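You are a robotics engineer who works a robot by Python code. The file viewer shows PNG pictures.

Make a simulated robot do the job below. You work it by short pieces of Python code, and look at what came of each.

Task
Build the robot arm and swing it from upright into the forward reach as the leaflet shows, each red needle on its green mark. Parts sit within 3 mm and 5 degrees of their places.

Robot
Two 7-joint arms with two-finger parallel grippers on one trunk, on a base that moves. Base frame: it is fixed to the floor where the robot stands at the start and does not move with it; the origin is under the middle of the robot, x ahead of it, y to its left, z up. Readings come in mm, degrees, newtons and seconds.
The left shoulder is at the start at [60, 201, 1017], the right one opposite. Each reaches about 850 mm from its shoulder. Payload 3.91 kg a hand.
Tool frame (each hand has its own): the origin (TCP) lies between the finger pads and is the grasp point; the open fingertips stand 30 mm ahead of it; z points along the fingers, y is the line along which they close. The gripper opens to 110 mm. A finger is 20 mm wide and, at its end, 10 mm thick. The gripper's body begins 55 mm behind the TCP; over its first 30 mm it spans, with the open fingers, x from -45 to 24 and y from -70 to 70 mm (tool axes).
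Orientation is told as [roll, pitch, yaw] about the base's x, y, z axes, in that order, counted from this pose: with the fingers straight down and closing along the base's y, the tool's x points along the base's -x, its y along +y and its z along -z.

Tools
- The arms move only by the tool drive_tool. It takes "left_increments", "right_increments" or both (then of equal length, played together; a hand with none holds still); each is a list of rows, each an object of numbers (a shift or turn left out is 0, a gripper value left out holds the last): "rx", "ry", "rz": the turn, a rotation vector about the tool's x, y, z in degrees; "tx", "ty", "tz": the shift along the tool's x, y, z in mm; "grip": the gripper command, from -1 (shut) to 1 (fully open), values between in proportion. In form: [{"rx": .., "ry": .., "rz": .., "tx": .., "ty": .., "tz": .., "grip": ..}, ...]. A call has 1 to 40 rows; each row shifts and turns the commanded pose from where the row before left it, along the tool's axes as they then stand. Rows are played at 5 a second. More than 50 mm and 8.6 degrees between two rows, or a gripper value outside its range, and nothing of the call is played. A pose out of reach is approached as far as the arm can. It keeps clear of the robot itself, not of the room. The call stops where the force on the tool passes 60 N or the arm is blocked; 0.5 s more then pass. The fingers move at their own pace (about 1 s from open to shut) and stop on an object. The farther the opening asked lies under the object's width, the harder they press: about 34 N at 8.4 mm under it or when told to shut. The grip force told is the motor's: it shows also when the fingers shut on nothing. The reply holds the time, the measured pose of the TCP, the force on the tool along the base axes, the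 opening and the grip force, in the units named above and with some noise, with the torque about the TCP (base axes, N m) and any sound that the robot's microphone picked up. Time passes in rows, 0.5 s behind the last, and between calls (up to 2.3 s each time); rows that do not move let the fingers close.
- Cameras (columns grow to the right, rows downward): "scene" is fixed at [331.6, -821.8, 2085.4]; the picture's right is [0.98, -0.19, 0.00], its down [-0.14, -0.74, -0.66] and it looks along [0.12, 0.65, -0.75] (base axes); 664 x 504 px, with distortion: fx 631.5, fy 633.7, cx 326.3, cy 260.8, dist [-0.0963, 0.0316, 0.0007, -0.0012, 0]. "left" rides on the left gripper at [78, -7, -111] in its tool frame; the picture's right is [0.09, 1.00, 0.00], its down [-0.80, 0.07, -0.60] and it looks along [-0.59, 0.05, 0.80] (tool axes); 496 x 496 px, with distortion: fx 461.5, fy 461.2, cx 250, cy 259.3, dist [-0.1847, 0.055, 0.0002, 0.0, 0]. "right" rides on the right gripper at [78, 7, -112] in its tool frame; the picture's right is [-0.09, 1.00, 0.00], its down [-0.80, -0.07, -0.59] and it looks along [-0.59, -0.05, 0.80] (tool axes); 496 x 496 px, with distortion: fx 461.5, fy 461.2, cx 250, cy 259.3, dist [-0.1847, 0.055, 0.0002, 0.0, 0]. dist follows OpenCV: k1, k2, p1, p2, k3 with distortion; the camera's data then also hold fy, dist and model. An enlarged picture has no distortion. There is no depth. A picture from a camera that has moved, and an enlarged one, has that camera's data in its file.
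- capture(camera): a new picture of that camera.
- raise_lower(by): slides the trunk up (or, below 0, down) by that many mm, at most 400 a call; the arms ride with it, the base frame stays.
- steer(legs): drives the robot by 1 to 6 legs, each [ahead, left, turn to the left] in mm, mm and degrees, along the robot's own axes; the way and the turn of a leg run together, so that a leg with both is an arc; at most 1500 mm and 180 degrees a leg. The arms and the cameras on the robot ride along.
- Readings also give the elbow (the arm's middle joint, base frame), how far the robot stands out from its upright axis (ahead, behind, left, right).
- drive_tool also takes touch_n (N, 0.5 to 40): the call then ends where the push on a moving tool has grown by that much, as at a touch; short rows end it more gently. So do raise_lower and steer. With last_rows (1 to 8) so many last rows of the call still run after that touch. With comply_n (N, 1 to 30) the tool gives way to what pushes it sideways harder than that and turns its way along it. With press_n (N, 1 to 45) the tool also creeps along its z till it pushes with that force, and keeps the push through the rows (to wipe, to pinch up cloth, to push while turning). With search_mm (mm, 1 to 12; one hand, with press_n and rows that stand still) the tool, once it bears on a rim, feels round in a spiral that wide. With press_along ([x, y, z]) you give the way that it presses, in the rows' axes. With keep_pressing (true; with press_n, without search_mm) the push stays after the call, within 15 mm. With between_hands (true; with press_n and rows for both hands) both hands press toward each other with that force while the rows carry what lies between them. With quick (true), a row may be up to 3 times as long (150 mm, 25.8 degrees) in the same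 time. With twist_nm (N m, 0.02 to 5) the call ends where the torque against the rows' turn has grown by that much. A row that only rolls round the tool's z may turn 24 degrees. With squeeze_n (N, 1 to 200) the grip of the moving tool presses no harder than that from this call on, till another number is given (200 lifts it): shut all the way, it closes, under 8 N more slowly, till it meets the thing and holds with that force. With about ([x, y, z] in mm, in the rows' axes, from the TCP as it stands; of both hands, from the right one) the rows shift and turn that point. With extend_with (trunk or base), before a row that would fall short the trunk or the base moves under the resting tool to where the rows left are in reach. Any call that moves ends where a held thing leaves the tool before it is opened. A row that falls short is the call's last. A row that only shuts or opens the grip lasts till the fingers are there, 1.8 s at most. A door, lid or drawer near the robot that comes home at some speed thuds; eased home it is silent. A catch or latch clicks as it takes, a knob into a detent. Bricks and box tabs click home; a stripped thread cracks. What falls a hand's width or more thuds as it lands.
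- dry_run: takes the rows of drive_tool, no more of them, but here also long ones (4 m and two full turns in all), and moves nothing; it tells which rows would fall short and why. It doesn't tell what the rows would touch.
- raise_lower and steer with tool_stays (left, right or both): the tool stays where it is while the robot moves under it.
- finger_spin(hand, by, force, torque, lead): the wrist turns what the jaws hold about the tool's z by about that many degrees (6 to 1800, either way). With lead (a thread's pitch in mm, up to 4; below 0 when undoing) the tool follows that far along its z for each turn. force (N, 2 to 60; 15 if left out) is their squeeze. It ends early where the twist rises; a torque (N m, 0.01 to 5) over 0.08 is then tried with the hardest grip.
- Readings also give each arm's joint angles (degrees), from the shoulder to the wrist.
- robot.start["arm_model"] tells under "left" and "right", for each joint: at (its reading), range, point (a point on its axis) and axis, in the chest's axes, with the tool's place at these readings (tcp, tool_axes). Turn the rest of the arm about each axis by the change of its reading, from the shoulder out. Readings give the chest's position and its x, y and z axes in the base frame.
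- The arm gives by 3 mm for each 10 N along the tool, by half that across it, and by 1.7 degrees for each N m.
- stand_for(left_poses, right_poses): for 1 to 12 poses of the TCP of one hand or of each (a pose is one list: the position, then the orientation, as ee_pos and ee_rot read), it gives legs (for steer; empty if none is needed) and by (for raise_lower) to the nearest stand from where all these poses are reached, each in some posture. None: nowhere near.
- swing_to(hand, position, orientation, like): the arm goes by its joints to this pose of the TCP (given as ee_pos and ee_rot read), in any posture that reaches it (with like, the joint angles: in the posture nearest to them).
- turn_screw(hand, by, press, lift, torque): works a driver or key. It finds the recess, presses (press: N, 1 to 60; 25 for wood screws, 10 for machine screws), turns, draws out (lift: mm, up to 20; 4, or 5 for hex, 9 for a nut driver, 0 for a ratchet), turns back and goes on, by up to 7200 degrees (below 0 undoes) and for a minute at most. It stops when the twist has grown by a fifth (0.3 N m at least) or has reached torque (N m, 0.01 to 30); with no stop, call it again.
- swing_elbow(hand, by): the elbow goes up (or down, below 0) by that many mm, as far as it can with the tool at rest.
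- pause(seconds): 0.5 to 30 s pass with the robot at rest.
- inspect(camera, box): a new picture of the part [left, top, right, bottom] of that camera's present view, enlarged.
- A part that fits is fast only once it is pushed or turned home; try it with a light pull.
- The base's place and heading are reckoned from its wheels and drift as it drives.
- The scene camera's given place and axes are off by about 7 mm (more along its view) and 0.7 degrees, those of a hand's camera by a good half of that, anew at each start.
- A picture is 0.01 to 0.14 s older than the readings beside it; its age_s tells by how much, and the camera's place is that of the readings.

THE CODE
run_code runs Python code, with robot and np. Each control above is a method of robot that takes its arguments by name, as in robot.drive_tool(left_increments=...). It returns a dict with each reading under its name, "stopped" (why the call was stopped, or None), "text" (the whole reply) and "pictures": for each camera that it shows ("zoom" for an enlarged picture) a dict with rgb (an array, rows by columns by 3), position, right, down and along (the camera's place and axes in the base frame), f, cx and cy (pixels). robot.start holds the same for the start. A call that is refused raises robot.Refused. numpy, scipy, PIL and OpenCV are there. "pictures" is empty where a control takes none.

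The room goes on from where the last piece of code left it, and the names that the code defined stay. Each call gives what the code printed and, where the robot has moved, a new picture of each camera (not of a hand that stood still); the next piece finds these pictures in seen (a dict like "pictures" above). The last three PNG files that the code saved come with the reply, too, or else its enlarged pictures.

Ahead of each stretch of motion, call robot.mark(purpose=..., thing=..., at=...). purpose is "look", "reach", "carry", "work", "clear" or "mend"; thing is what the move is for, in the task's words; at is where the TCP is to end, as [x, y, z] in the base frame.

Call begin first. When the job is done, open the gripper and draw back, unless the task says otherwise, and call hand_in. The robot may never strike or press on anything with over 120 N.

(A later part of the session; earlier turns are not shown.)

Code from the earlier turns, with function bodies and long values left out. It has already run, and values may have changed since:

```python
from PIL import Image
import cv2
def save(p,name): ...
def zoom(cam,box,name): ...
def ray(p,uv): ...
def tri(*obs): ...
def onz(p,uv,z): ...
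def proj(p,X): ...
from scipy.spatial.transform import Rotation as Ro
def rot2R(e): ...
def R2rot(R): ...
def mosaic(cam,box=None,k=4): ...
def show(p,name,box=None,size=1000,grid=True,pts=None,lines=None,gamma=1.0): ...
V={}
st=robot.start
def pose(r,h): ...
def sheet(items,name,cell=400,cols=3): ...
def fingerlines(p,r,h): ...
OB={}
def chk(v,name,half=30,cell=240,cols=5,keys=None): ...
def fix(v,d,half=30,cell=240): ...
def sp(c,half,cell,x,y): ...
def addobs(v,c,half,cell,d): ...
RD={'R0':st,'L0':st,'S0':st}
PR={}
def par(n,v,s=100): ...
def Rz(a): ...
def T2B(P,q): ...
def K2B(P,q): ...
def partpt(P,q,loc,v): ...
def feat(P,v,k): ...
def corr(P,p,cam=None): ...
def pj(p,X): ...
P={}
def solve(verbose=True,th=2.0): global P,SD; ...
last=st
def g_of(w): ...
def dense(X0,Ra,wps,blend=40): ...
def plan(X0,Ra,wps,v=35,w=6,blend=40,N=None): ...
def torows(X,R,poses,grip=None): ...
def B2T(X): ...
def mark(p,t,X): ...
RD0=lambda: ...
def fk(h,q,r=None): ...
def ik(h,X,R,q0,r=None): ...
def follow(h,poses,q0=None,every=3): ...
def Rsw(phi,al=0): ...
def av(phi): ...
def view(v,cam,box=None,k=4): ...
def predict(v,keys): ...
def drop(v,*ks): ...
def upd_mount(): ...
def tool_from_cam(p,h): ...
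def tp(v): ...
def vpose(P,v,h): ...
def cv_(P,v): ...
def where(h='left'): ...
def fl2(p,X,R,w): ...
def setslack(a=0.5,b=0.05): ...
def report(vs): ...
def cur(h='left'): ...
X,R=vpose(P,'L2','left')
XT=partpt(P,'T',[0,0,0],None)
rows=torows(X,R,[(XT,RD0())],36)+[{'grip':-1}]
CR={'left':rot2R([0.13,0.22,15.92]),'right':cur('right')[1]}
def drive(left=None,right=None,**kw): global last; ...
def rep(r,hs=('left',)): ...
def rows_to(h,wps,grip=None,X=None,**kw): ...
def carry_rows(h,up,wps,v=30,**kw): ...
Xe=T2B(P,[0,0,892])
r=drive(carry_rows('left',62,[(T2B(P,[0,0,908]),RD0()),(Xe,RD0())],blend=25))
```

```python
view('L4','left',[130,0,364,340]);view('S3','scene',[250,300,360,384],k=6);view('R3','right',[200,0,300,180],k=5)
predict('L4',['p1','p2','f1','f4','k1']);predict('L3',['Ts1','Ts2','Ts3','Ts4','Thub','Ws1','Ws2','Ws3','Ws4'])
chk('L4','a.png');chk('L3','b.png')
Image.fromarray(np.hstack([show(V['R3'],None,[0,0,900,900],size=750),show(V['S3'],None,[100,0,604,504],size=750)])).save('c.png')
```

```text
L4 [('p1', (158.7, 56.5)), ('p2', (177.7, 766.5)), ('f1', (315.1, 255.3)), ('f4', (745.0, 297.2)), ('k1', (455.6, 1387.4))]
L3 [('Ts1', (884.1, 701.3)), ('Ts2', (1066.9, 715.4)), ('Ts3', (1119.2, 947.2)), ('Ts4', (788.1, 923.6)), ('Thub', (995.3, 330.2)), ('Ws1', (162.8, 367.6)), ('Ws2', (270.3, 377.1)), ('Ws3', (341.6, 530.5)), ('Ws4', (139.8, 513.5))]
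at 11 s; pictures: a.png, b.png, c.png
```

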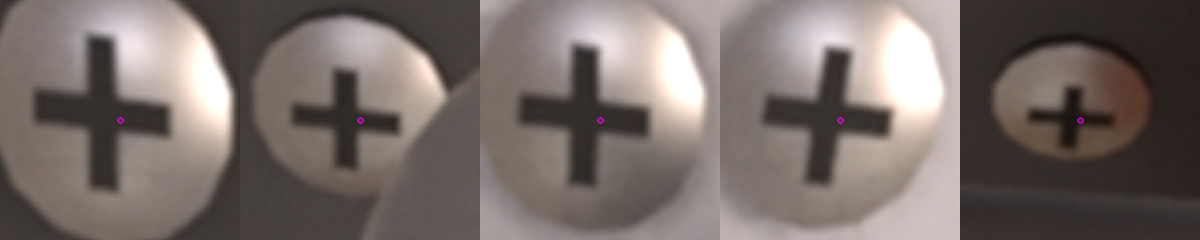

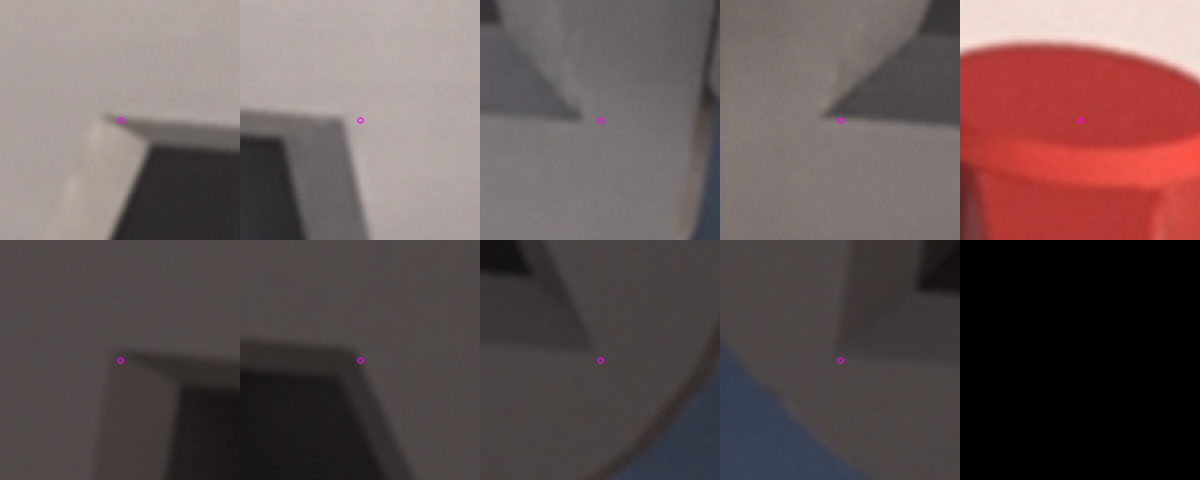

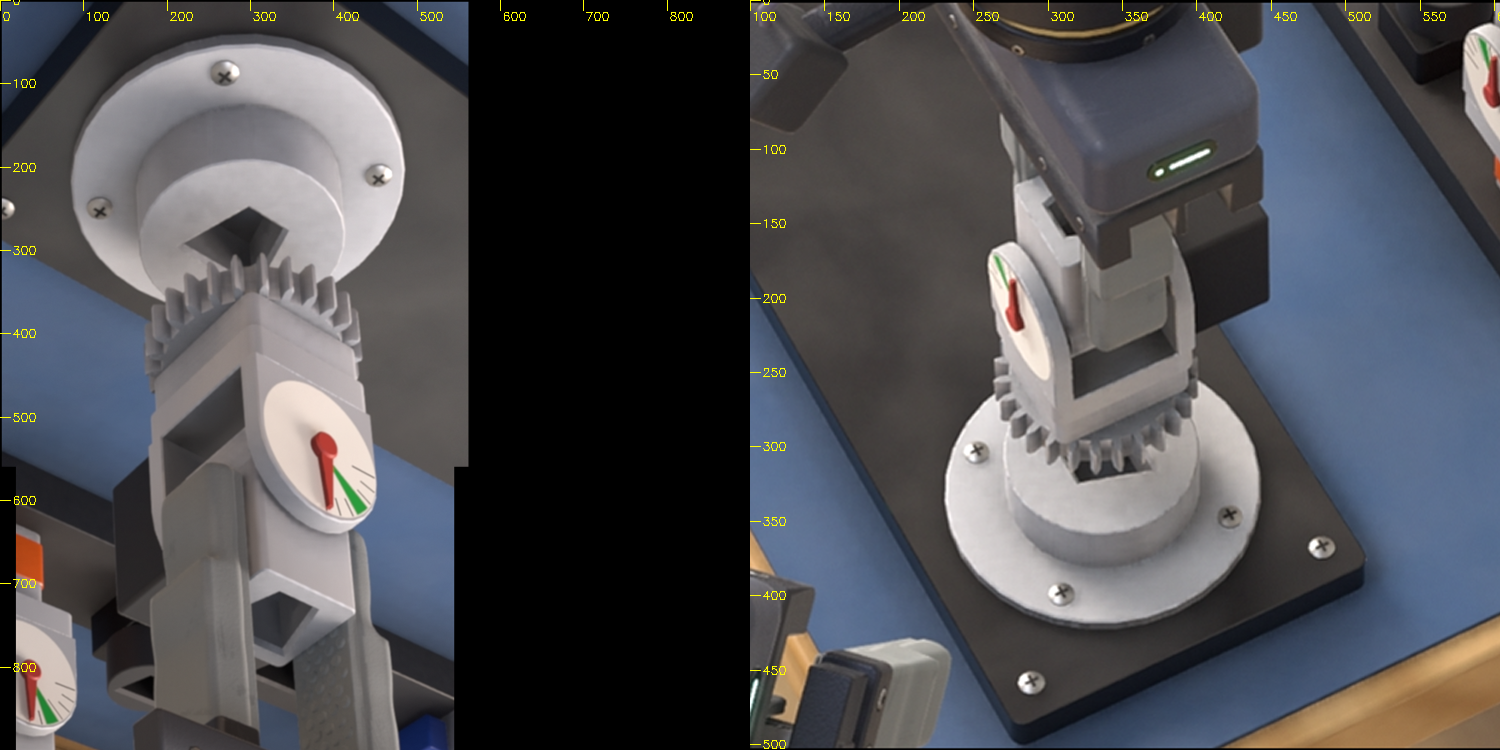

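```python
fix('L4',dict(p1=(102,113),p2=(346,119),f1=(584,115),f4=(828,116),k1=(1071,117)))
fix('L3',dict(Ts1=(99,114),Ts2=(342,116),Ts3=(584,121),Ts4=(820,117),Ws1=(109,349),Ws2=(356,350),Ws3=(597,352),Ws4=(835,356),Thub=(1064,95)))
def setslack(a=0.45,b=0.05):
    for v in OB:
        h=V[v]['cam']
        if h!='scene' and OB[v]:
            X,R=pose(RD[v],h);X0,Ra=tp(v);Xk=fk(h,RD[v][h+'_joint angles'],RD[v])[0]+[1,1,-1.4]
            d=np.r_[(X+Xk-2*X0)/3,Ro.from_matrix(R@Ra.T).as_rotvec(degrees=True)/2]
            for i in range(6): PR[f'{v}_{i}']=(d[i],a if i<3 else b)
for v in [v for v in OB if not OB[v]]:
    OB.pop(v)
    for i in range(6): PR.pop(f'{v}_{i}',None);P.pop(f'{v}_{i}',None)
setslack();solve();report(['L0','L1','L2','L3','L4'])
def held(vg,vn,q,loc):
    Xg,Rg=vpose(P,vg,'left');Xn,Rn=vpose(P,vn,'left') if isinstance(vn,str) else vn
    return Xn+Rn@Rg.T@(partpt(P,q,loc,None)-Xg)
for z in (0,-86,-104): print(z,B2T(held('L3','L4','T',[0,0,z])))
print('part rot',Rz(P['th']).T@Ro.from_matrix(vpose(P,'L4','left')[1]@vpose(P,'L3','left')[1].T).as_rotvec(degrees=True))
def shift(va,vb,uv,half=40,sr=25):
    a,b=V[va],V[vb];ua=np.array(uv,float);ub=ua-[a['cx'],a['cy']]+[b['cx'],b['cy']]
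    def g(p,c,h):
        im=cv2.getRectSubPix(cv2.cvtColor(p['rgb'],cv2.COLOR_RGB2GRAY).astype('float32'),(2*h+1,2*h+1),tuple(map(float,c)))
        im=cv2.GaussianBlur(im,(0,0),1.2);return np.sqrt(np.hypot(cv2.Sobel(im,5,1,0),cv2.Sobel(im,5,0,1)))
    m=cv2.matchTemplate(g(b,ub,half+sr),g(a,ua,half),cv2.TM_CCOEFF_NORMED);m=cv2.resize(m,None,fx=5,fy=5,interpolation=cv2.INTER_CUBIC)
    _,mx,_,l=cv2.minMaxLoc(m);return (np.array(l)-2)/5-sr,round(mx,2)
for loc in ([-10,0,0],[-23,0,-36],[-21,12,-24]):
    print(loc,shift('L3','L4',pj(cv_(P,'L3'),partpt(P,'T',loc,None))[0],60))
hub=held('L3','L4','T',[P['hubu'],0,P['hubz']])
sheet([(V[v],pj(cv_(P,v),X_)[0],25,dict(pts=pj(cv_(P,v),X_),grid=False)) for v in('R3','S3') for X_ in (hub,feat(P,v,'f1'))],'a.png',cell=250,cols=4)
```

```text
cost 96.46067508197966 dof 286
L0 g-+ [ 0.22 -2.01]
S0 R:tip [ 2.33 -1.49]
S1 L:tip [-2.22 -1.02]
scene0=2.22±2.06; scene1=3.72±2.12; scene2=-14.20±4.57; scene3=-0.14±0.07; scene4=0.92±0.08; scene5=1.14±0.06; scenef=-0.11±0.28; left0=3.55±0.22; left1=-0.17±0.43; left2=2.54±0.75; left3=0.01±0.09; left4=-0.09±0.07; left5=-0.34±0.06; leftf=0.11±0.23; right0=-2.08±0.20; right1=-1.03±0.40; right2=7.67±0.72; right3=0.00±0.07; right4=-0.01±0.06; right5=0.11±0.05; rightf=0.00±0.15; x0=462.68±0.30; y0=14.36±0.24; th=16.14±0.05; pw=45.00±0.04; pu=-0.00±0.05; pv0=-45.01±0.04; pv1=275.00±0.05; pz=755.93±0.68; fa=26.16±0.05; fz=759.96±0.66; ku=160.01±0.05; kth=0.00±0.01; kv0=2.90±0.17; kv1=336.89±0.32; kz=762.12±0.72; gw=9.76±0.07; gd=0.83±0.15; gz=29.41±0.60; gbx=21.39±6.91; gby=26.12±2.82; gbz=-62.61±5.62; sx=5.50±0.45; sy=15.97±2.54; sz=-48.61±2.93; ty=9.73±0.74; tz=29.32±0.83; Bz=776.19±0.65; Ba=11.01±0.07; Bn=6.75±0.09; Bw=13.46±0.10; Fz=858.25±0.67; Fa=8.48±0.10; Fn=5.32±0.10; Fw=10.45±0.10; Fv=25.00±0.13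; Fu=0.06±0.16; Fyaw=0.01±0.28; Tz=846.42±0.70; Ta=9.97±0.04; Tn=6.30±0.03; Tw=12.46±0.05; Tv=159.80±0.13; Tu=-0.11±0.14; Tyaw=-0.03±0.11; Uz=886.33±0.73; Ua=8.86±0.16; Un=5.77±0.27; Uw=11.69±0.28; Uv=314.99±0.16; Uu=0.05±0.15; Uyaw=-0.19±0.48; Wz=793.28±0.72; Wa=7.45±0.03; Wn=4.83±0.04; Ww=9.49±0.05; Wv=90.15±0.13; Wu=0.09±0.14; Wyaw=-0.20±0.17; hubu=-23.76±0.13; hubz=-35.98±0.20
L0 T [   6.52  407.65 1009.22] [  0.02   0.1  -16.15] reading [ 0.21 -0.25  0.78] cam [ 0.45  0.44 -0.19] fk [-1.16 -0.18  1.47]
L1 T [154.98 157.63 933.32] [ 0.04  0.07 -0.27] reading [-0.12  0.73  0.08] cam [-0.89 -0.44  0.48] fk [-1.25 -1.14  1.44]
L2 T [160.46 160.58 846.38] [-0.03 -0.26  0.31] reading [-0.66  0.07 -0.88] cam [ 1.11  0.36 -0.47] fk [-0.46 -1.02  1.4 ]
L3 T [160.43 159.85 846.18] [ 0.08  0.3  -0.23] reading [-0.73 -0.91 -0.08] cam [-0.14 -0.15  0.06] fk [-0.95 -0.8   1.34]
L4 T [ -0.56   0.66 891.56] [ 0.1  -0.07 -0.13] reading [-0.76 -0.94 -0.06] cam [ 0.16 -0.33  0.25] fk [ 0.26 -1.37  1.09]
0 [ -1.09   0.62 891.79]
-86 [ -0.53   0.64 805.79]
-104 [ -0.41   0.65 787.79]
part rot [ 0.01 -0.37  0.1 ]
[-10, 0, 0] (array([-7.6,  0.6]), 0.96)
[-23, 0, -36] (array([0.2, 1.2]), 0.98)
[-21, 12, -24] (array([0. , 1.2]), 0.97)
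at 11 s; pictures: a.png
```

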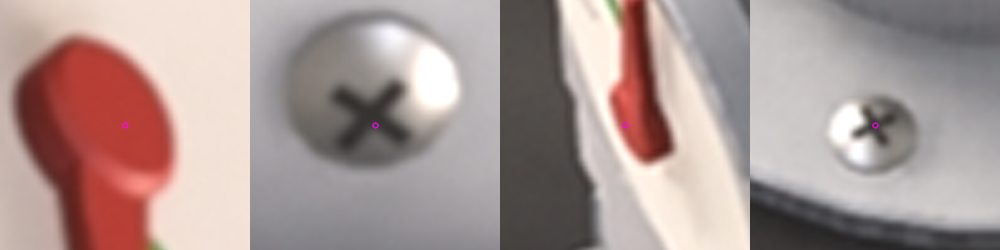

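```python
def down_rows(duv,dz,step=3.0,Rt=None,h='left'):
    R=CR[h];Rt=R if Rt is None else Rt;n=int(np.ceil(dz/step));o=Rz(P['th'])@np.array([duv[0],duv[1],0.])
    return torows(np.zeros(3),R,[(o+[0,0,-dz*(i+1)/n],Rt) for i in range(n)])
r=drive(down_rows((0.45,-0.65),29.5),touch_n=6);where();print([l for l in r['text'].split('\n') if 'sound' in l or 'click' in l])
```

```text
t 13.0 stopped: None
left T [  0.78  -1.33 863.5 ] rot [ 0.  -0.2 16. ] F_T [-0.2  1.1  0.5] M_T [0.05 0.06 0.02] w 29.5 gf 34.1 chest [0.6, -1.0, 1016.8]
left true T [ -0.14  -0.9  863.47] rot [ 0.09 -0.16 -0.18]
[]
at 13 s; pictures: scene, left
```

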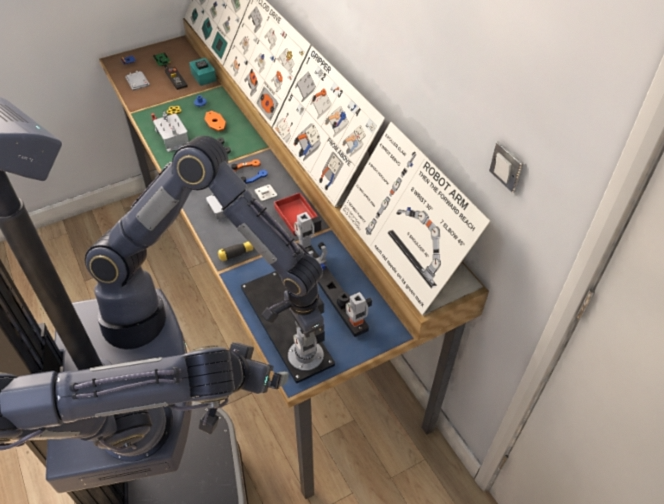

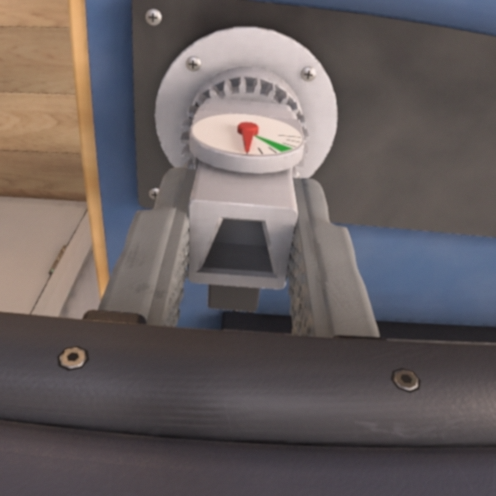

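```python
mark('work','geared turret',T2B(P,[0,0,862]))
r=drive([{'tz':0}]*5,press_n=25);where();print(r['text'])
```

```text
t 14.1 stopped: None | left_mean force: [-3.17, 4.45, 18.57] | right_mean force: [0.27, 0.2, 0.24] | heard: snap
left T [  0.29  -0.15 862.4 ] rot [ 0.1  0.  16. ] F_T [-2.98  5.55 23.3 ] M_T [0.23 0.26 0.  ] w 29.5 gf 34.6 chest [-0.3, 0.6, 1017.0]
left true T [  0.07   0.45 862.48] rot [ 0.23  0.08 -0.1 ]
clock: 14.1
left_ee_pos: [463.0, 14.3, 862.4]
left_ee_rot: [0.1, 0.0, 16.0]
left_contact_force: [-4.4, 4.5, 23.3]
left_mean force: [-3.17, 4.45, 18.57]
left_wrist_torque: [0.15, 0.31, 0.0]
left_grip_width: 29.5
left_grasp_force: 34.6
left_joint angles: [-23.0, 48.1, 3.8, 93.0, -27.1, 51.6, 61.2]
left_elbow: [291.6, 185.8, 1260.4]
right_ee_pos: [319.8, -225.3, 1119.8]
right_ee_rot: [0.0, -34.7, 60.1]
right_contact_force: [1.3, -0.2, 0.2]
right_mean force: [0.27, 0.2, 0.24]
right_wrist_torque: [0.04, 0.01, -0.01]
right_grip_width: 109.8
right_grasp_force: 0.0
right_joint angles: [-11.2, -19.1, -12.4, 112.6, 7.3, 69.7, -65.7]
right_elbow: [-47.7, -331.5, 1307.9]
left joints allow a turn about the tool's z of: [260.0, -170.0]
trunk travel left (down, up): [-461.0, 129.0]
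robot x, y, heading: [1.6, 1.4, 0.2]
stands out: [519.0, 287.0, 293.0, 397.0]
chest position: [-0.3, 0.6, 1017.0]
chest axes: [[1.0, 0.0001, 0.0002], [-0.0001, 1.0, 0.0003], [-0.0002, -0.0003, 1.0]]
heard: snap
at 14 s; pictures: scene
```

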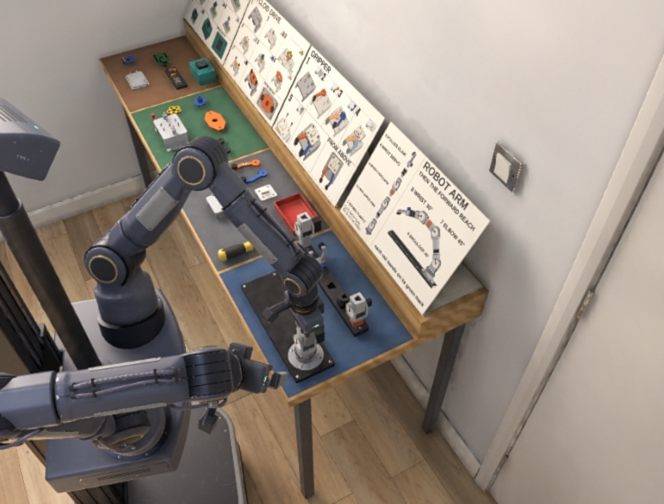

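```python
r=drive([{'tz':-0.6}]*3+[{'tz':0}]*2);where()
```

```text
t 15.2 stopped: None | left_mean force: [-3.14, 6.4, 21.29] | right_mean force: [0.15, -0.11, -0.33]
left T [  0.29  -0.15 862.4 ] rot [ 0.1  0.  16. ] F_T [-1.02  7.27 20.6 ] M_T [0.18 0.22 0.01] w 29.5 gf 33.3 chest [-0.1, 0.7, 1016.9]
left true T [  0.21   0.36 862.44] rot [ 0.23  0.07 -0.1 ]
at 15 s; pictures: scene
```

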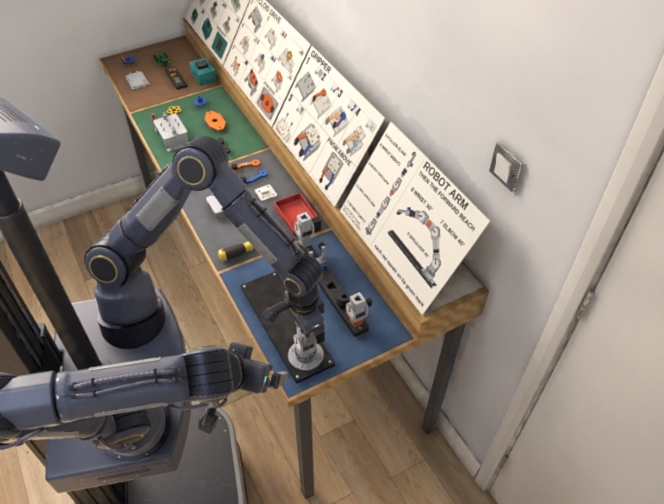

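```python
r=drive([{'tz':-2}]*4+[{'tz':0}]*2);where()
```

```text
t 16.5 stopped: None | left_mean force: [-2.17, 3.71, 2.11] | right_mean force: [-0.04, -0.05, -0.26]
left T [  0.29  -0.15 862.4 ] rot [ 0.1  0.  16. ] F_T [-1.03  4.36  1.5 ] M_T [0.06 0.08 0.04] w 29.5 gf 33.8 chest [1.5, -0.9, 1016.7]
left true T [  0.07  -0.2  862.41] rot [ 0.22  0.08 -0.1 ]
at 17 s; pictures: scene
```

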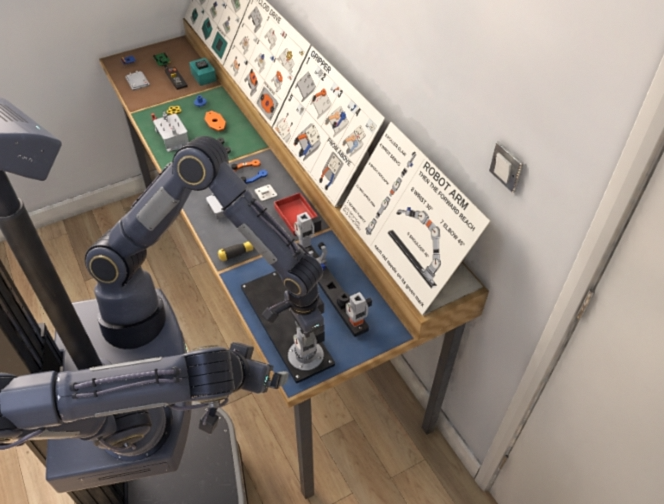

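```python
r=drive([{'tz':-1.5,'ty':0.25}]*2+[{'tz':0}]*2);where()
```

```text
t 17.4 stopped: None | left_mean force: [-2.08, 1.61, -6.99] | right_mean force: [-0.23, -0.12, 0.2]
left T [  0.32  -0.05 862.4 ] rot [ 0.1  0.  16. ] F_T [-1.72  1.96 -7.6 ] M_T [ 0.01  0.08 -0.01] w 29.5 gf 33.8 chest [1.9, -1.1, 1016.7]
left true T [  0.09  -0.11 862.45] rot [ 0.21  0.08 -0.1 ]
at 17 s; pictures: scene
```

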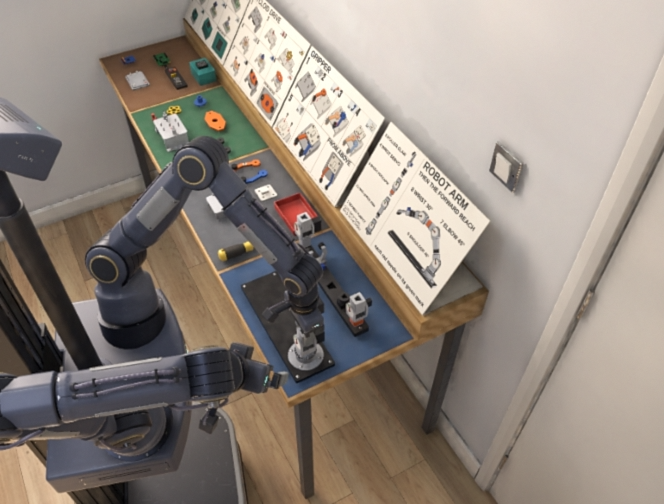

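```python
def release(thing,w=48,up=45,h='left'):
    X=cur(h)[0];R=CR[h];mark('clear',thing,X+[0,0,up])
    return drive([{'grip':g_of(w)}]+torows(X,R,plan(X,R,[(X+[0,0,up],R)],v=20)))
release('geared turret');where()
XU=partpt(P,'U',[0,0,0],None)
mark('reach','long upper arm',XU)
r=drive(rows_to('left',[(XU+[0,0,75],RD0()),(XU,RD0())],grip=46,v=30,blend=35));where()
```

```text
t 20.0 stopped: None
left T [  0.59  -1.28 910.2 ] rot [ 0.2  0.1 16. ] F_T [0.44 0.08 0.1 ] M_T [-0.    0.03  0.  ] w 47.4 gf 0.1 chest [1.7, -1.2, 1016.8]
left true T [  0.22  -1.17 910.43] rot [ 0.27  0.12 -0.15]
t 23.6 stopped: None
left T [159.24 317.69 883.3 ] rot [-0.2  0.  16.4] F_T [-0.33  1.03  0.1 ] M_T [-0.01 -0.02 -0.03] w 47.4 gf 0.0 chest [2.1, 0.9, 1015.6]
left true T [158.99 317.21 883.78] rot [-0.11 -0.06  0.32]
at 24 s; pictures: scene, left
```

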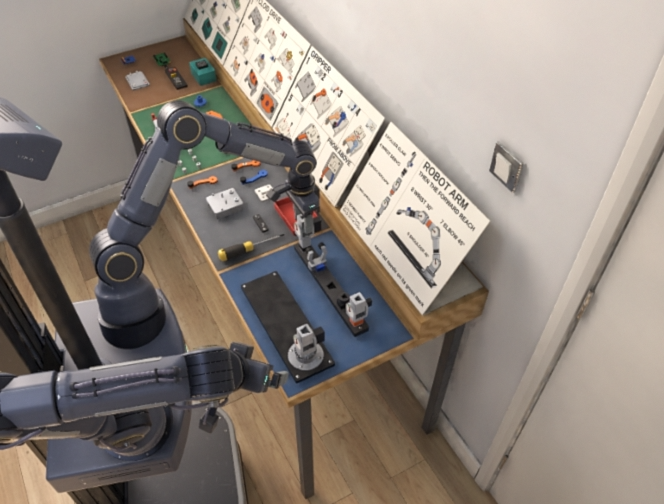

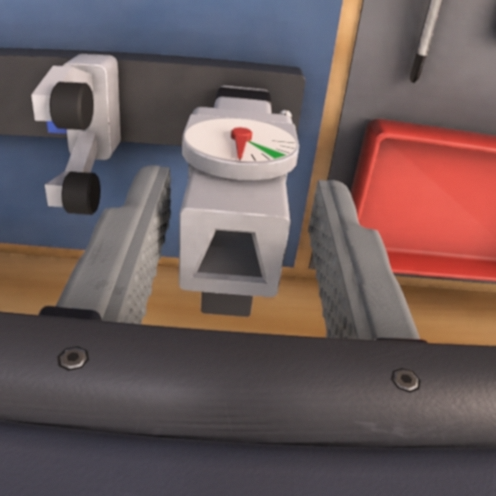

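```python
feat0=feat
def feat(P,v,k):
    if k[0]=='I':
        q=k[1]
        if k[2]=='s': i=int(k[3])-1;loc=[(-1,-1,1,1)[i]*P[q+'a'],(-P[q+'n'],P[q+'n'],P[q+'w'],-P[q+'w'])[i],0]
        else: loc=[P['hubu'],0,P['hubz']]
        return T2B(P,Rz(P['I'+q+'yaw'])@np.array(loc)+[P['I'+q+'u'],P['I'+q+'v'],P['I'+q+'z']])
    return feat0(P,v,k)
def inst(q,z):
    for a,x,s in(('u',0,1),('v',0,2),('z',z,3),('yaw',0,1)): par('I'+q+a,x,s);P['I'+q+a]=x
inst('T',862.5)
view('L5','left',[20,40,350,320]);view('S4','scene',[255,300,365,384],k=6);view('R4','right',[200,0,300,180],k=5)
ks=lambda q:[q+'s1',q+'s2',q+'s3',q+'s4',q+'hub']
predict('L5',ks('U'));predict('S4',ks('IT'));predict('R4',ks('IT')+['f1','f2','f4'])
chk('L5','a.png',half=40);chk('S4','b.png',half=20);chk('R4','c.png')
```

```text
L5 [('Us1', (868.8, 847.7)), ('Us2', (1036.3, 862.6)), ('Us3', (1089.1, 1066.8)), ('Us4', (775.4, 1040.7)), ('Uhub', (982.7, 450.3))]
S4 [('ITs1', (285.1, 202.9)), ('ITs2', (270.6, 179.6)), ('ITs3', (308.4, 148.6)), ('ITs4', (337.4, 194.3)), ('IThub', (249.8, 256.5))]
R4 [('ITs1', (306.5, 583.7)), ('ITs2', (353.6, 607.4)), ('ITs3', (313.1, 667.6)), ('ITs4', (220.6, 623.8)), ('IThub', (363.8, 411.7)), ('f1', (254.5, 86.6)), ('f2', (105.0, 248.9)), ('f4', (440.3, 210.0))]
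at 24 s; pictures: a.png, b.png, c.png
```

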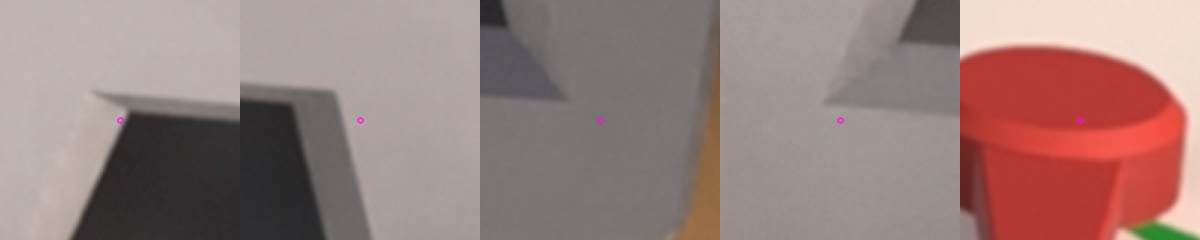

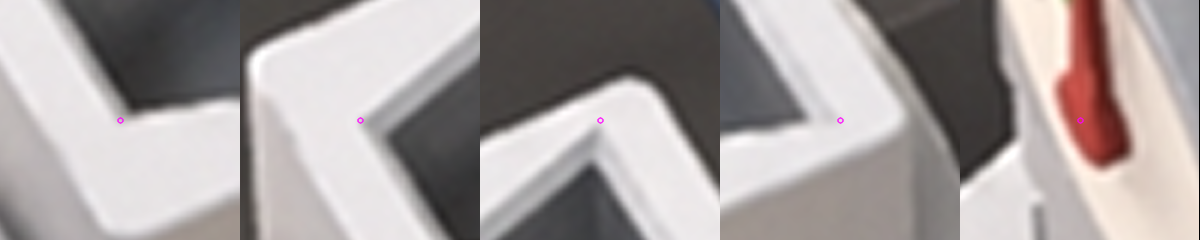

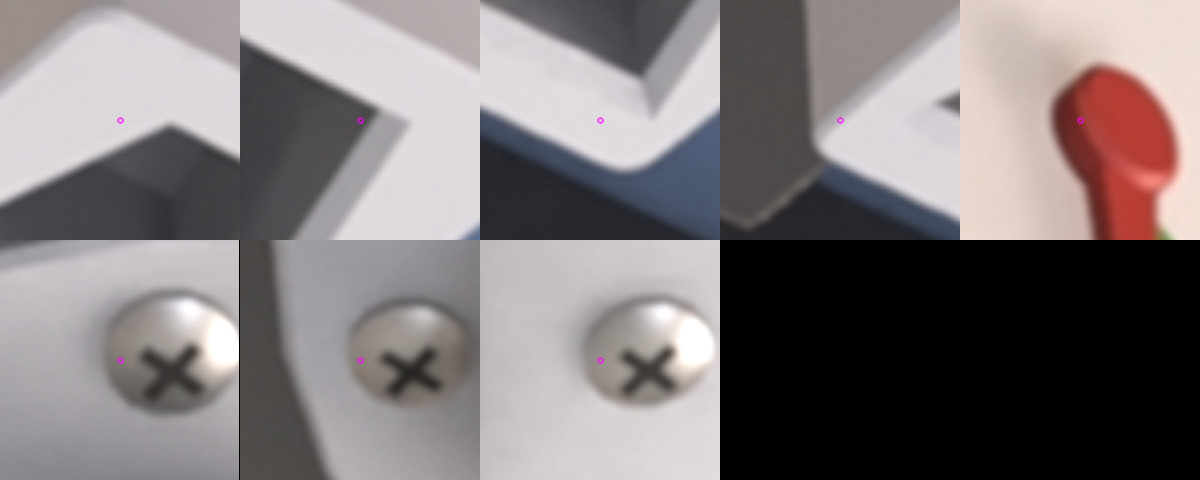

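```python
fix('L5',dict(Us1=(89,91),Us2=(335,91),Us3=(571,102),Us4=(820,105),Uhub=(1052,87)),40)
fix('S4',dict(ITs1=(122,118),ITs2=(360,121),ITs3=(601,124),ITs4=(836,120),IThub=(1084,118)),20)
fix('R4',dict(ITs1=(170,122),ITs2=(411,121),ITs3=(651,123),ITs4=(891,121),IThub=(1129,122),f1=(172,373),f2=(411,373),f4=(648,372)))
upd_mount();setslack(0.7);solve();report(['L3','L4','L5','R1','R4']);print(V['R4']['position'],V['R3']['position'],V['R1']['position'])
```

```text
cost 98.99652583308107 dof 322
R0 g++ [-2.17  0.07]
L0 g-+ [ 0.14 -2.23]
S0 R:tip [ 2.34 -1.62]
S1 L:tip [-2.04 -0.98]
scene0=2.54±1.98; scene1=3.95±1.94; scene2=-14.53±4.57; scene3=-0.14±0.07; scene4=0.90±0.07; scene5=1.13±0.06; scenef=-0.09±0.28; left0=3.50±0.22; left1=-0.32±0.44; left2=2.79±0.76; left3=0.02±0.10; left4=-0.10±0.07; left5=-0.36±0.06; leftf=-0.00±0.24; right0=-2.26±0.20; right1=-1.00±0.39; right2=7.51±0.72; right3=0.02±0.07; right4=-0.04±0.06; right5=0.08±0.05; rightf=-0.02±0.16; x0=462.60±0.34; y0=14.34±0.29; th=16.15±0.05; pw=44.99±0.04; pu=0.00±0.05; pv0=-45.01±0.04; pv1=275.00±0.05; pz=756.03±0.70; fa=26.16±0.04; fz=760.08±0.68; ku=160.01±0.05; kth=0.00±0.01; kv0=2.89±0.17; kv1=336.83±0.32; kz=762.23±0.74; gw=9.76±0.07; gd=0.82±0.15; gz=29.41±0.60; gbx=21.96±6.99; gby=25.93±2.85; gbz=-63.00±5.68; sx=5.50±0.45; sy=16.10±2.50; sz=-48.75±2.91; ty=9.71±0.74; tz=29.33±0.84; Bz=776.28±0.67; Ba=11.01±0.07; Bn=6.75±0.09; Bw=13.46±0.10; Fz=858.36±0.69; Fa=8.48±0.10; Fn=5.32±0.10; Fw=10.45±0.10; Fv=24.99±0.13; Fu=0.07±0.16; Fyaw=-0.00±0.28; Tz=846.53±0.71; Ta=9.96±0.04; Tn=6.30±0.03; Tw=12.46±0.04; Tv=159.79±0.13; Tu=-0.09±0.14; Tyaw=-0.04±0.11; Uz=886.47±0.74; Ua=8.92±0.05; Un=5.78±0.05; Uw=11.48±0.06; Uv=314.98±0.15; Uu=0.02±0.15; Uyaw=0.03±0.15; Wz=793.38±0.74; Wa=7.45±0.03; Wn=4.83±0.04; Ww=9.49±0.05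; Wv=90.16±0.14; Wu=0.10±0.14; Wyaw=-0.21±0.17; hubu=-23.74±0.12; hubz=-36.03±0.18; ITu=0.23±0.33; ITv=0.33±0.38; ITz=861.87±0.76; ITyaw=0.13±0.35
L3 T [160.44 159.86 846.31] [ 0.04  0.31 -0.24] reading [-0.63 -0.93 -0.21] cam [-0.11 -0.24 -0.16] fk [-0.85 -0.81  1.21]
L4 T [ -0.54   0.69 891.65] [ 0.05 -0.07 -0.14] reading [-0.69 -0.95 -0.15] cam [ 0.15 -0.42  0.06] fk [ 0.33 -1.38  1.  ]
L5 T [159.4  317.29 883.43] [-0.17 -0.05  0.29] reading [-0.14  0.35 -0.13] cam [-0.7  -1.03  0.33] fk [-0.97 -0.94  2.17]
R1 T [-201.61 -190.36 1119.45] [  0.05 -34.62  43.94] reading [0.1  0.09 0.35] cam [ 0.48 -0.31 -0.35] fk [-1.09 -1.12  0.94]
R4 T [-201.39 -189.6  1119.59] [  0.02 -34.63  43.97] reading [ 0.1  -1.39  0.11] cam [-1.09  1.16 -0.16] fk [-0.76 -0.34  1.26]
[ 251.1 -330.  1166.3] [ 252.5 -332.6 1166.1] [ 252.5 -332.1 1166.1]
at 24 s; pictures: none, as the robot has not moved
```

```python
X,R=vpose(P,'L5','left');XU=partpt(P,'U',[0,0,-2.8],None)
r=drive(torows(X,CR['left'],[(XU,RD0())],38)+[{'grip':-1}]);where()
view('L6','left',[130,60,350,320]);predict('L6',ks('U'));chk('L6','a.png',half=40)
```

```text
t 24.6 stopped: None
left T [160.71 315.09 884.  ] rot [-0.3  0.  16.4] F_T [-0.76 -0.82 -0.1 ] M_T [-0.06  0.01  0.  ] w 29.6 gf 34.3 chest [2.1, 0.9, 1015.6]
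left true T [161.33 315.39 884.31] rot [-0.26  0.01  0.25]
L6 [('Us1', (391.9, 679.0)), ('Us2', (562.5, 693.8)), ('Us3', (612.5, 905.9)), ('Us4', (299.7, 880.5)), ('Uhub', (504.5, 283.1))]
at 25 s; pictures: scene, left, a.png
```

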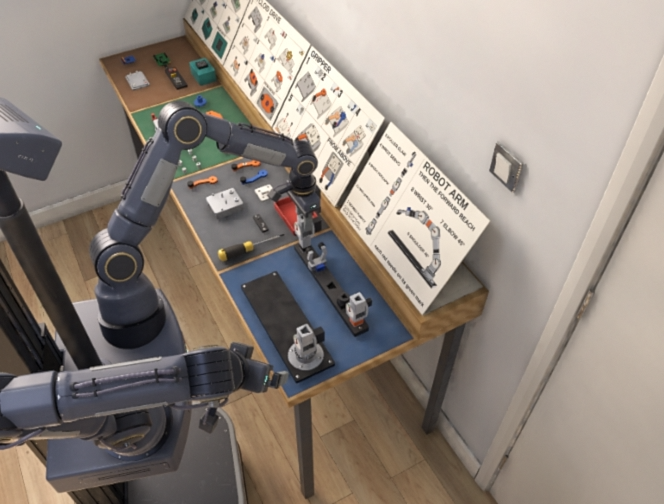

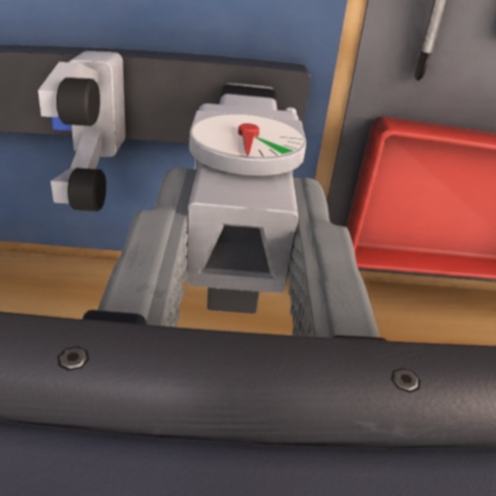

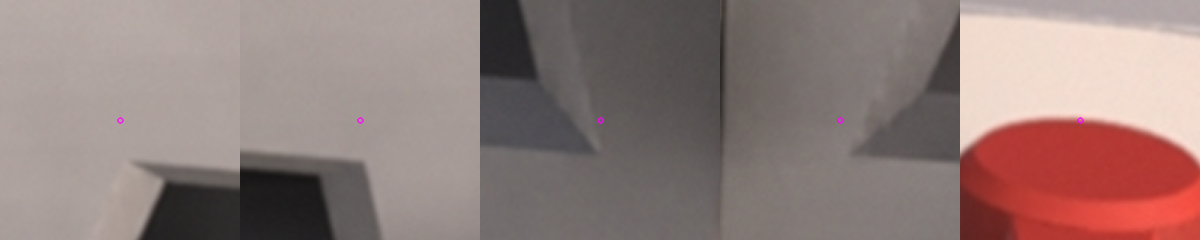

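```python
fix('L6',dict(Us1=(126,159),Us2=(363,160),Us3=(601,155),Us4=(848,156),Uhub=(1085,159)),40)
mark('carry','long upper arm',T2B(P,[0,0,986]))
r=drive(carry_rows('left',135,[(T2B(P,[0,0,1034]),RD0()),(T2B(P,[0.5,0.5,1014]),RD0())],blend=30));where()
view('L7','left',[130,0,364,340]);view('S5','scene',[255,290,365,374],k=6);view('R5','right',[200,0,300,260],k=5)
predict('L7',['p1','p2','f1','f4','k1','IThub','ITs1','ITs2']);chk('L7','a.png')
show(V['L7'],'b.png',[250,50,850,650],size=900)
Image.fromarray(np.hstack([show(V['R5'],None,[0,400,600,1000],size=750),show(V['S5'],None,[100,0,500,400],size=750)])).save('c.png')
```

```text
t 29.5 stopped: None
left T [  -1.28    0.23 1014.7 ] rot [-0.1  0.  16. ] F_T [ 0.21  1.08 -1.3 ] M_T [-0.02  0.03 -0.02] w 29.6 gf 33.9 chest [1.3, 0.1, 1016.1]
left true T [  -1.74    0.35 1014.73] rot [-0.07  0.02 -0.19]
L7 [('p1', (284.5, -30.5)), ('p2', (280.8, 498.8)), ('f1', (389.1, 108.9)), ('f4', (686.3, 138.8)), ('k1', (479.3, 1016.6)), ('IThub', (536.7, 216.2)), ('ITs1', (480.6, 375.5)), ('ITs2', (572.7, 383.9))]
at 29 s; pictures: scene, left, a.png, b.png, c.png
```

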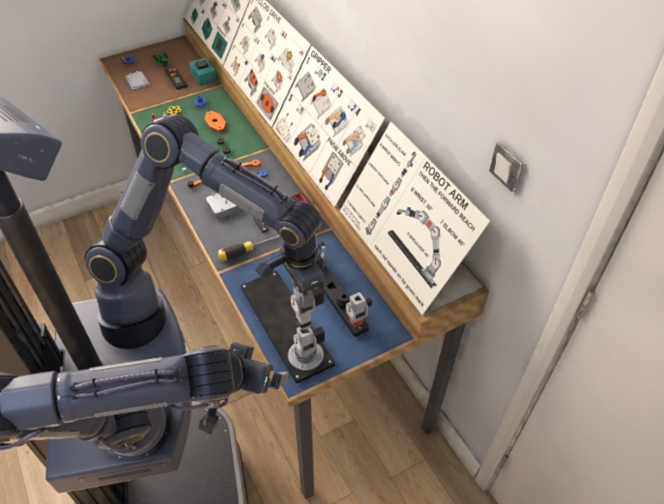

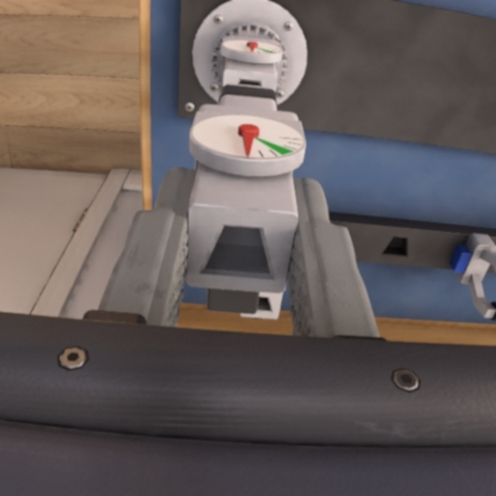

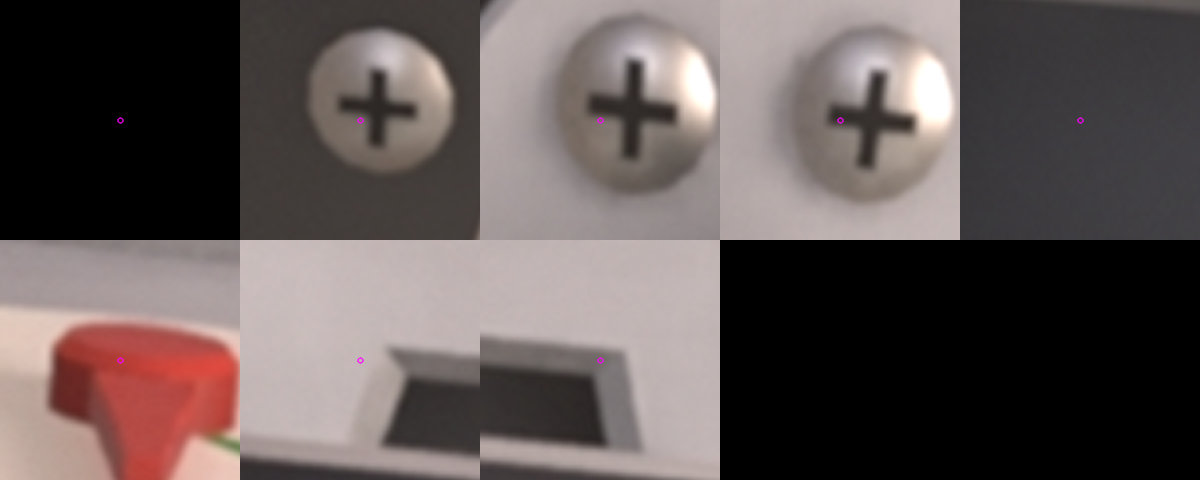

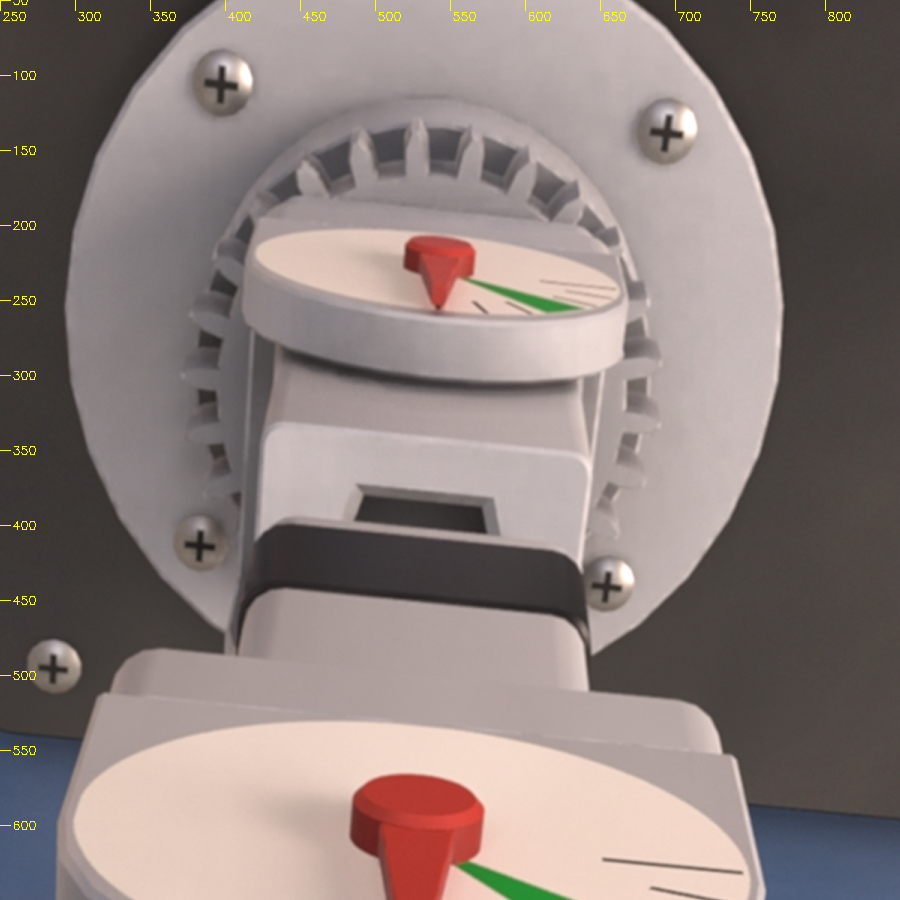

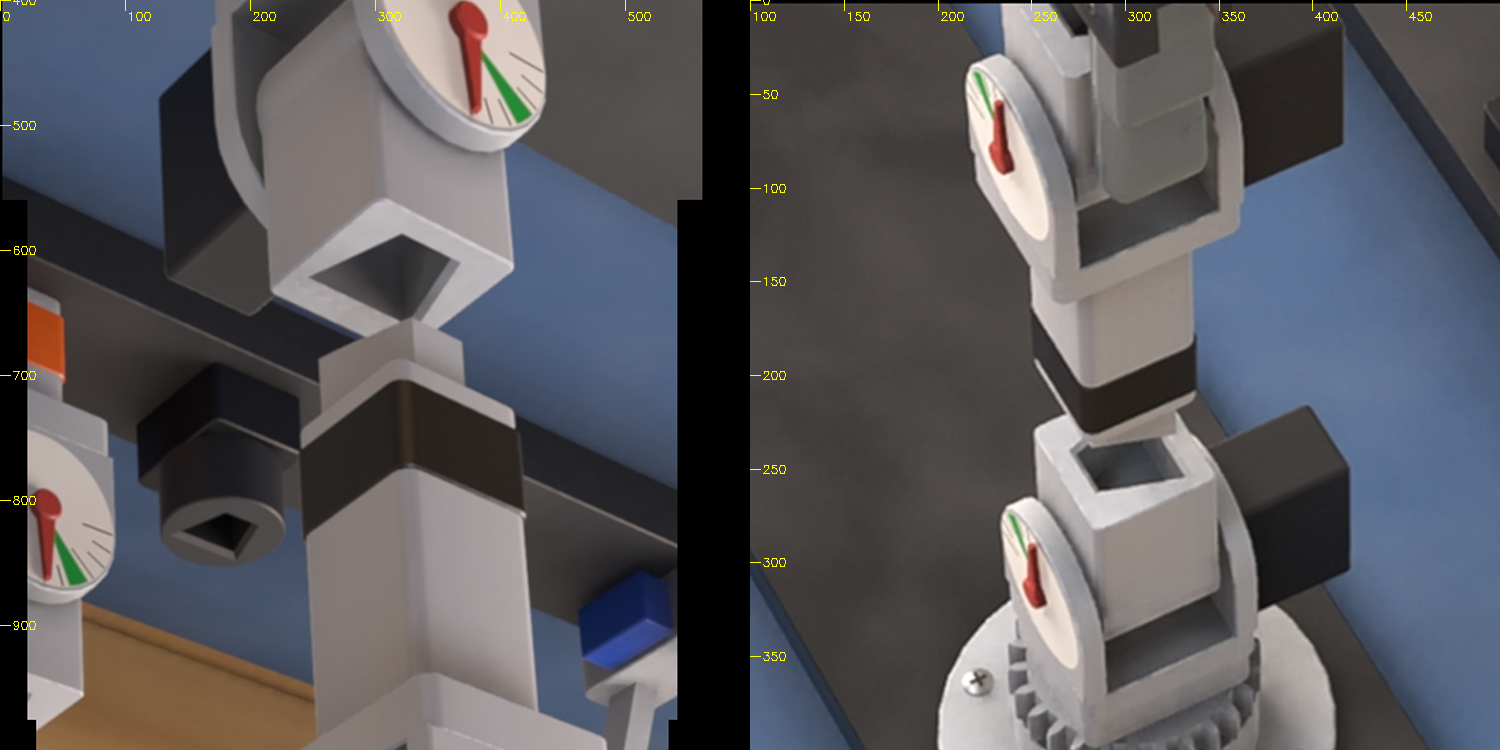

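```python
fix('L7',dict(p2=(377,107),f1=(633,108),f4=(872,120),IThub=(142,342),ITs1=(384,347),ITs2=(626,352)));drop('L7','p1','k1')
OB['L7']['f2']=(250+199.5/1.5,50+546/1.5);OB['L7']['f3']=(250+607/1.5,50+587/1.5)
OB['R5']={'ITs1':(402/1.25,400+233/1.25),'ITs2':(461/1.25,400+262/1.25),'IThub':(472/1.25,400+19/1.25)}
def clean():
    for v in [v for v in OB if not OB[v]]:
        OB.pop(v)
        for i in range(6): PR.pop(f'{v}_{i}',None);P.pop(f'{v}_{i}',None)
clean();setslack(0.7);solve(False);report(['L6','L7','R5'])
print({k:round(P[k],2) for k in P if k[0]=='I'})
for z in (0,-126,-144): print(z,B2T(held('L6','L7','U',[0,0,z])))
print('part rot',Rz(P['th']).T@Ro.from_matrix(vpose(P,'L7','left')[1]@vpose(P,'L6','left')[1].T).as_rotvec(degrees=True))
for loc in ([-9,6,0],[-23,0,-36],[-14,12,-110],[-14,-12,-110]):
    print(loc,shift('L6','L7',pj(cv_(P,'L6'),partpt(P,'U',loc,None))[0],30,12))
def trap(q,z,e=0): return [[-P[q+'a']+e,-P[q+'n']+e*.75,z],[-P[q+'a']+e,P[q+'n']-e*.75,z],[P[q+'a']-e,P[q+'w']-e*1.35,z],[P[q+'a']-e,-P[q+'w']+e*1.35,z],[-P[q+'a']+e,-P[q+'n']+e*.75,z]]
def peglines(v,vg,vn,q,qs,H,L=18):
    p=cv_(P,v);a=[held(vg,vn,q,l) for l in trap(qs,-H-L,1.4)];b=[held(vg,vn,q,l) for l in trap(qs,-H-8,1.4)]
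    return [pj(p,np.array(a))]+[pj(p,np.array([x,y])) for x,y in zip(a,b)]+[pj(p,np.array([feat(P,v,'I'+qs+'s'+i) for i in '12341']))]
def pegsheet(vs,*a,**k):
    it=[]
    for v in vs:
        L=peglines(v,*a,**k);it.append((V[v],L[0].mean(0),60 if v[0]=='S' else 110,dict(lines=L)))
    sheet(it,'a.png',cell=600,cols=len(vs))
pegsheet(['R5','S5'],'L6','L7','U','T',126)
```

```text
cost 118.88191685951755 dof 354
R0 g++ [-2.49 -0.23]
S0 R:tip [ 2.75 -1.54]
S1 L:tip [-2.11 -1.01]
L6 T [160.75 315.21 883.99] [-0.27  0.01  0.29] reading [-0.22 -0.29  0.01] cam [0.82 0.3  0.02] fk [-0.72 -0.49  2.33]
L7 T [  -1.42   -0.92 1014.84] [-0.1   0.   -0.08] reading [-0.16  0.93 -0.14] cam [-0.52  0.59  0.47] fk [-2.23  0.25  0.74]
R5 T [-201.28 -190.51 1119.58] [  0.05 -34.64  43.95] reading [0.93 0.55 0.62] cam [ 0.42 -0.27  0.92] fk [-1.21 -0.8   0.61]
{'ITu': np.float64(-0.0), 'ITv': np.float64(0.03), 'ITz': np.float64(862.22), 'ITyaw': np.float64(0.24)}
0 [  -2.15   -1.1  1017.19]
-126 [ -2.15  -0.73 891.19]
-144 [ -2.15  -0.68 873.19]
part rot [ 0.17 -0.   -0.37]
[-9, 6, 0] (array([-0.2,  2.6]), 0.96)
[-23, 0, -36] (array([0. , 2.6]), 0.98)
[-14, 12, -110] (array([-0.6,  1.6]), 0.53)
[-14, -12, -110] (array([-0.2,  1.8]), 0.74)
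at 29 s; pictures: a.png
```

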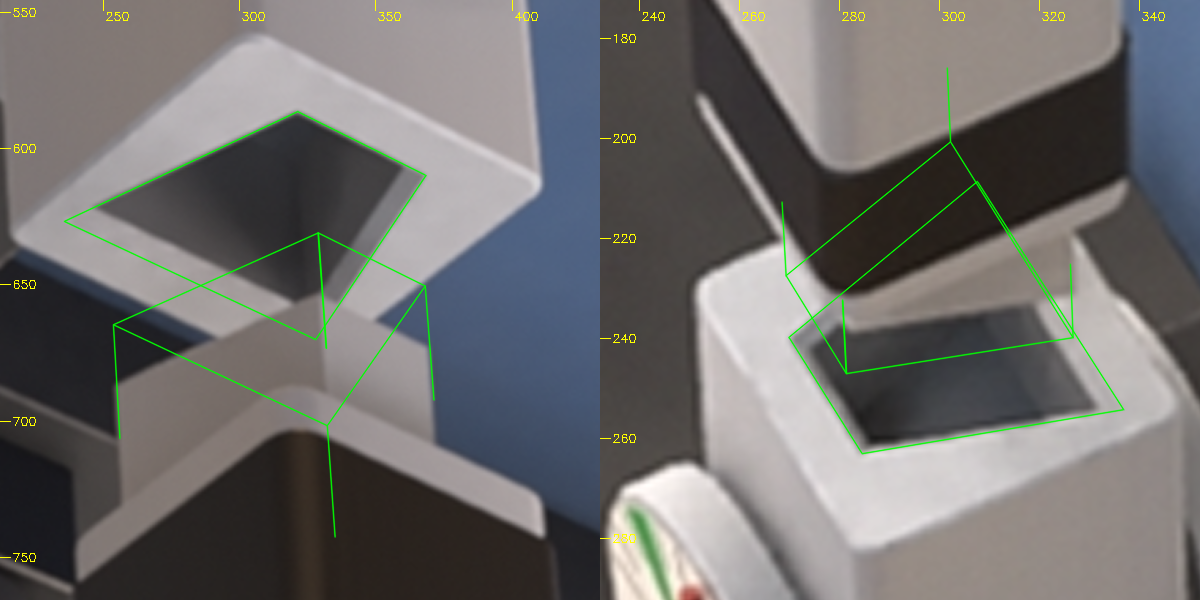

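```python
r=drive(down_rows((2.0,0.75),28.5,Rt=Rz(0.3)@CR['left']),touch_n=5);where()
```

```text
t 31.8 stopped: None
left T [  0.86  -1.44 987.2 ] rot [-0.1 -0.1 16.4] F_T [-0.43 -0.4   1.9 ] M_T [-0.1   0.04 -0.01] w 29.6 gf 34.7 chest [1.2, 0.1, 1016.2]
left true T [ -0.21  -0.66 987.13] rot [-0.13 -0.    0.3 ]
at 32 s; pictures: scene, left
```

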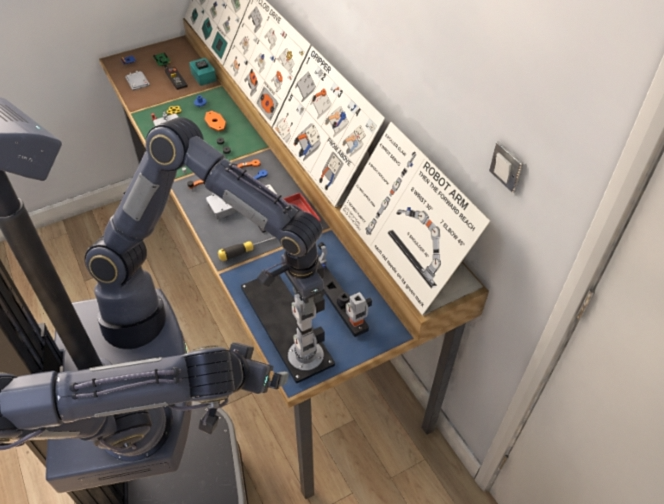

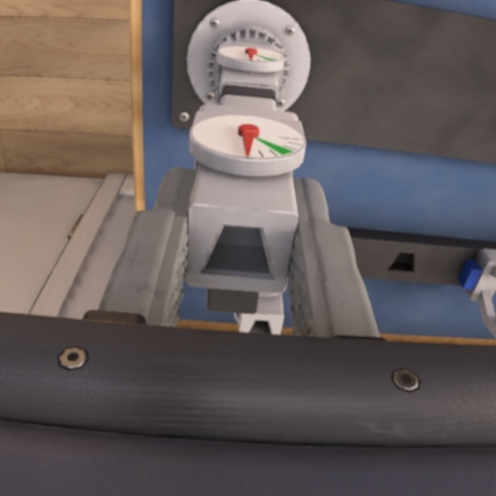

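```python
mark('work','long upper arm',T2B(P,[0,0,986]))
r=drive([{'tz':0}]*5,press_n=22);where()
```

```text
t 33.1 stopped: None | left_mean force: [-0.72, 2.14, 17.13] | right_mean force: [-0.43, 0.11, -0.25] | heard: snap
left T [ -0.07  -0.34 986.5 ] rot [-0.1 -0.1 16.4] F_T [-0.2   3.28 19.7 ] M_T [ 0.09  0.1  -0.02] w 29.4 gf 33.9 chest [0.6, 0.1, 1017.4]
left true T [ -0.07  -0.29 986.88] rot [-0.16 -0.05  0.3 ]
at 33 s; pictures: scene
```

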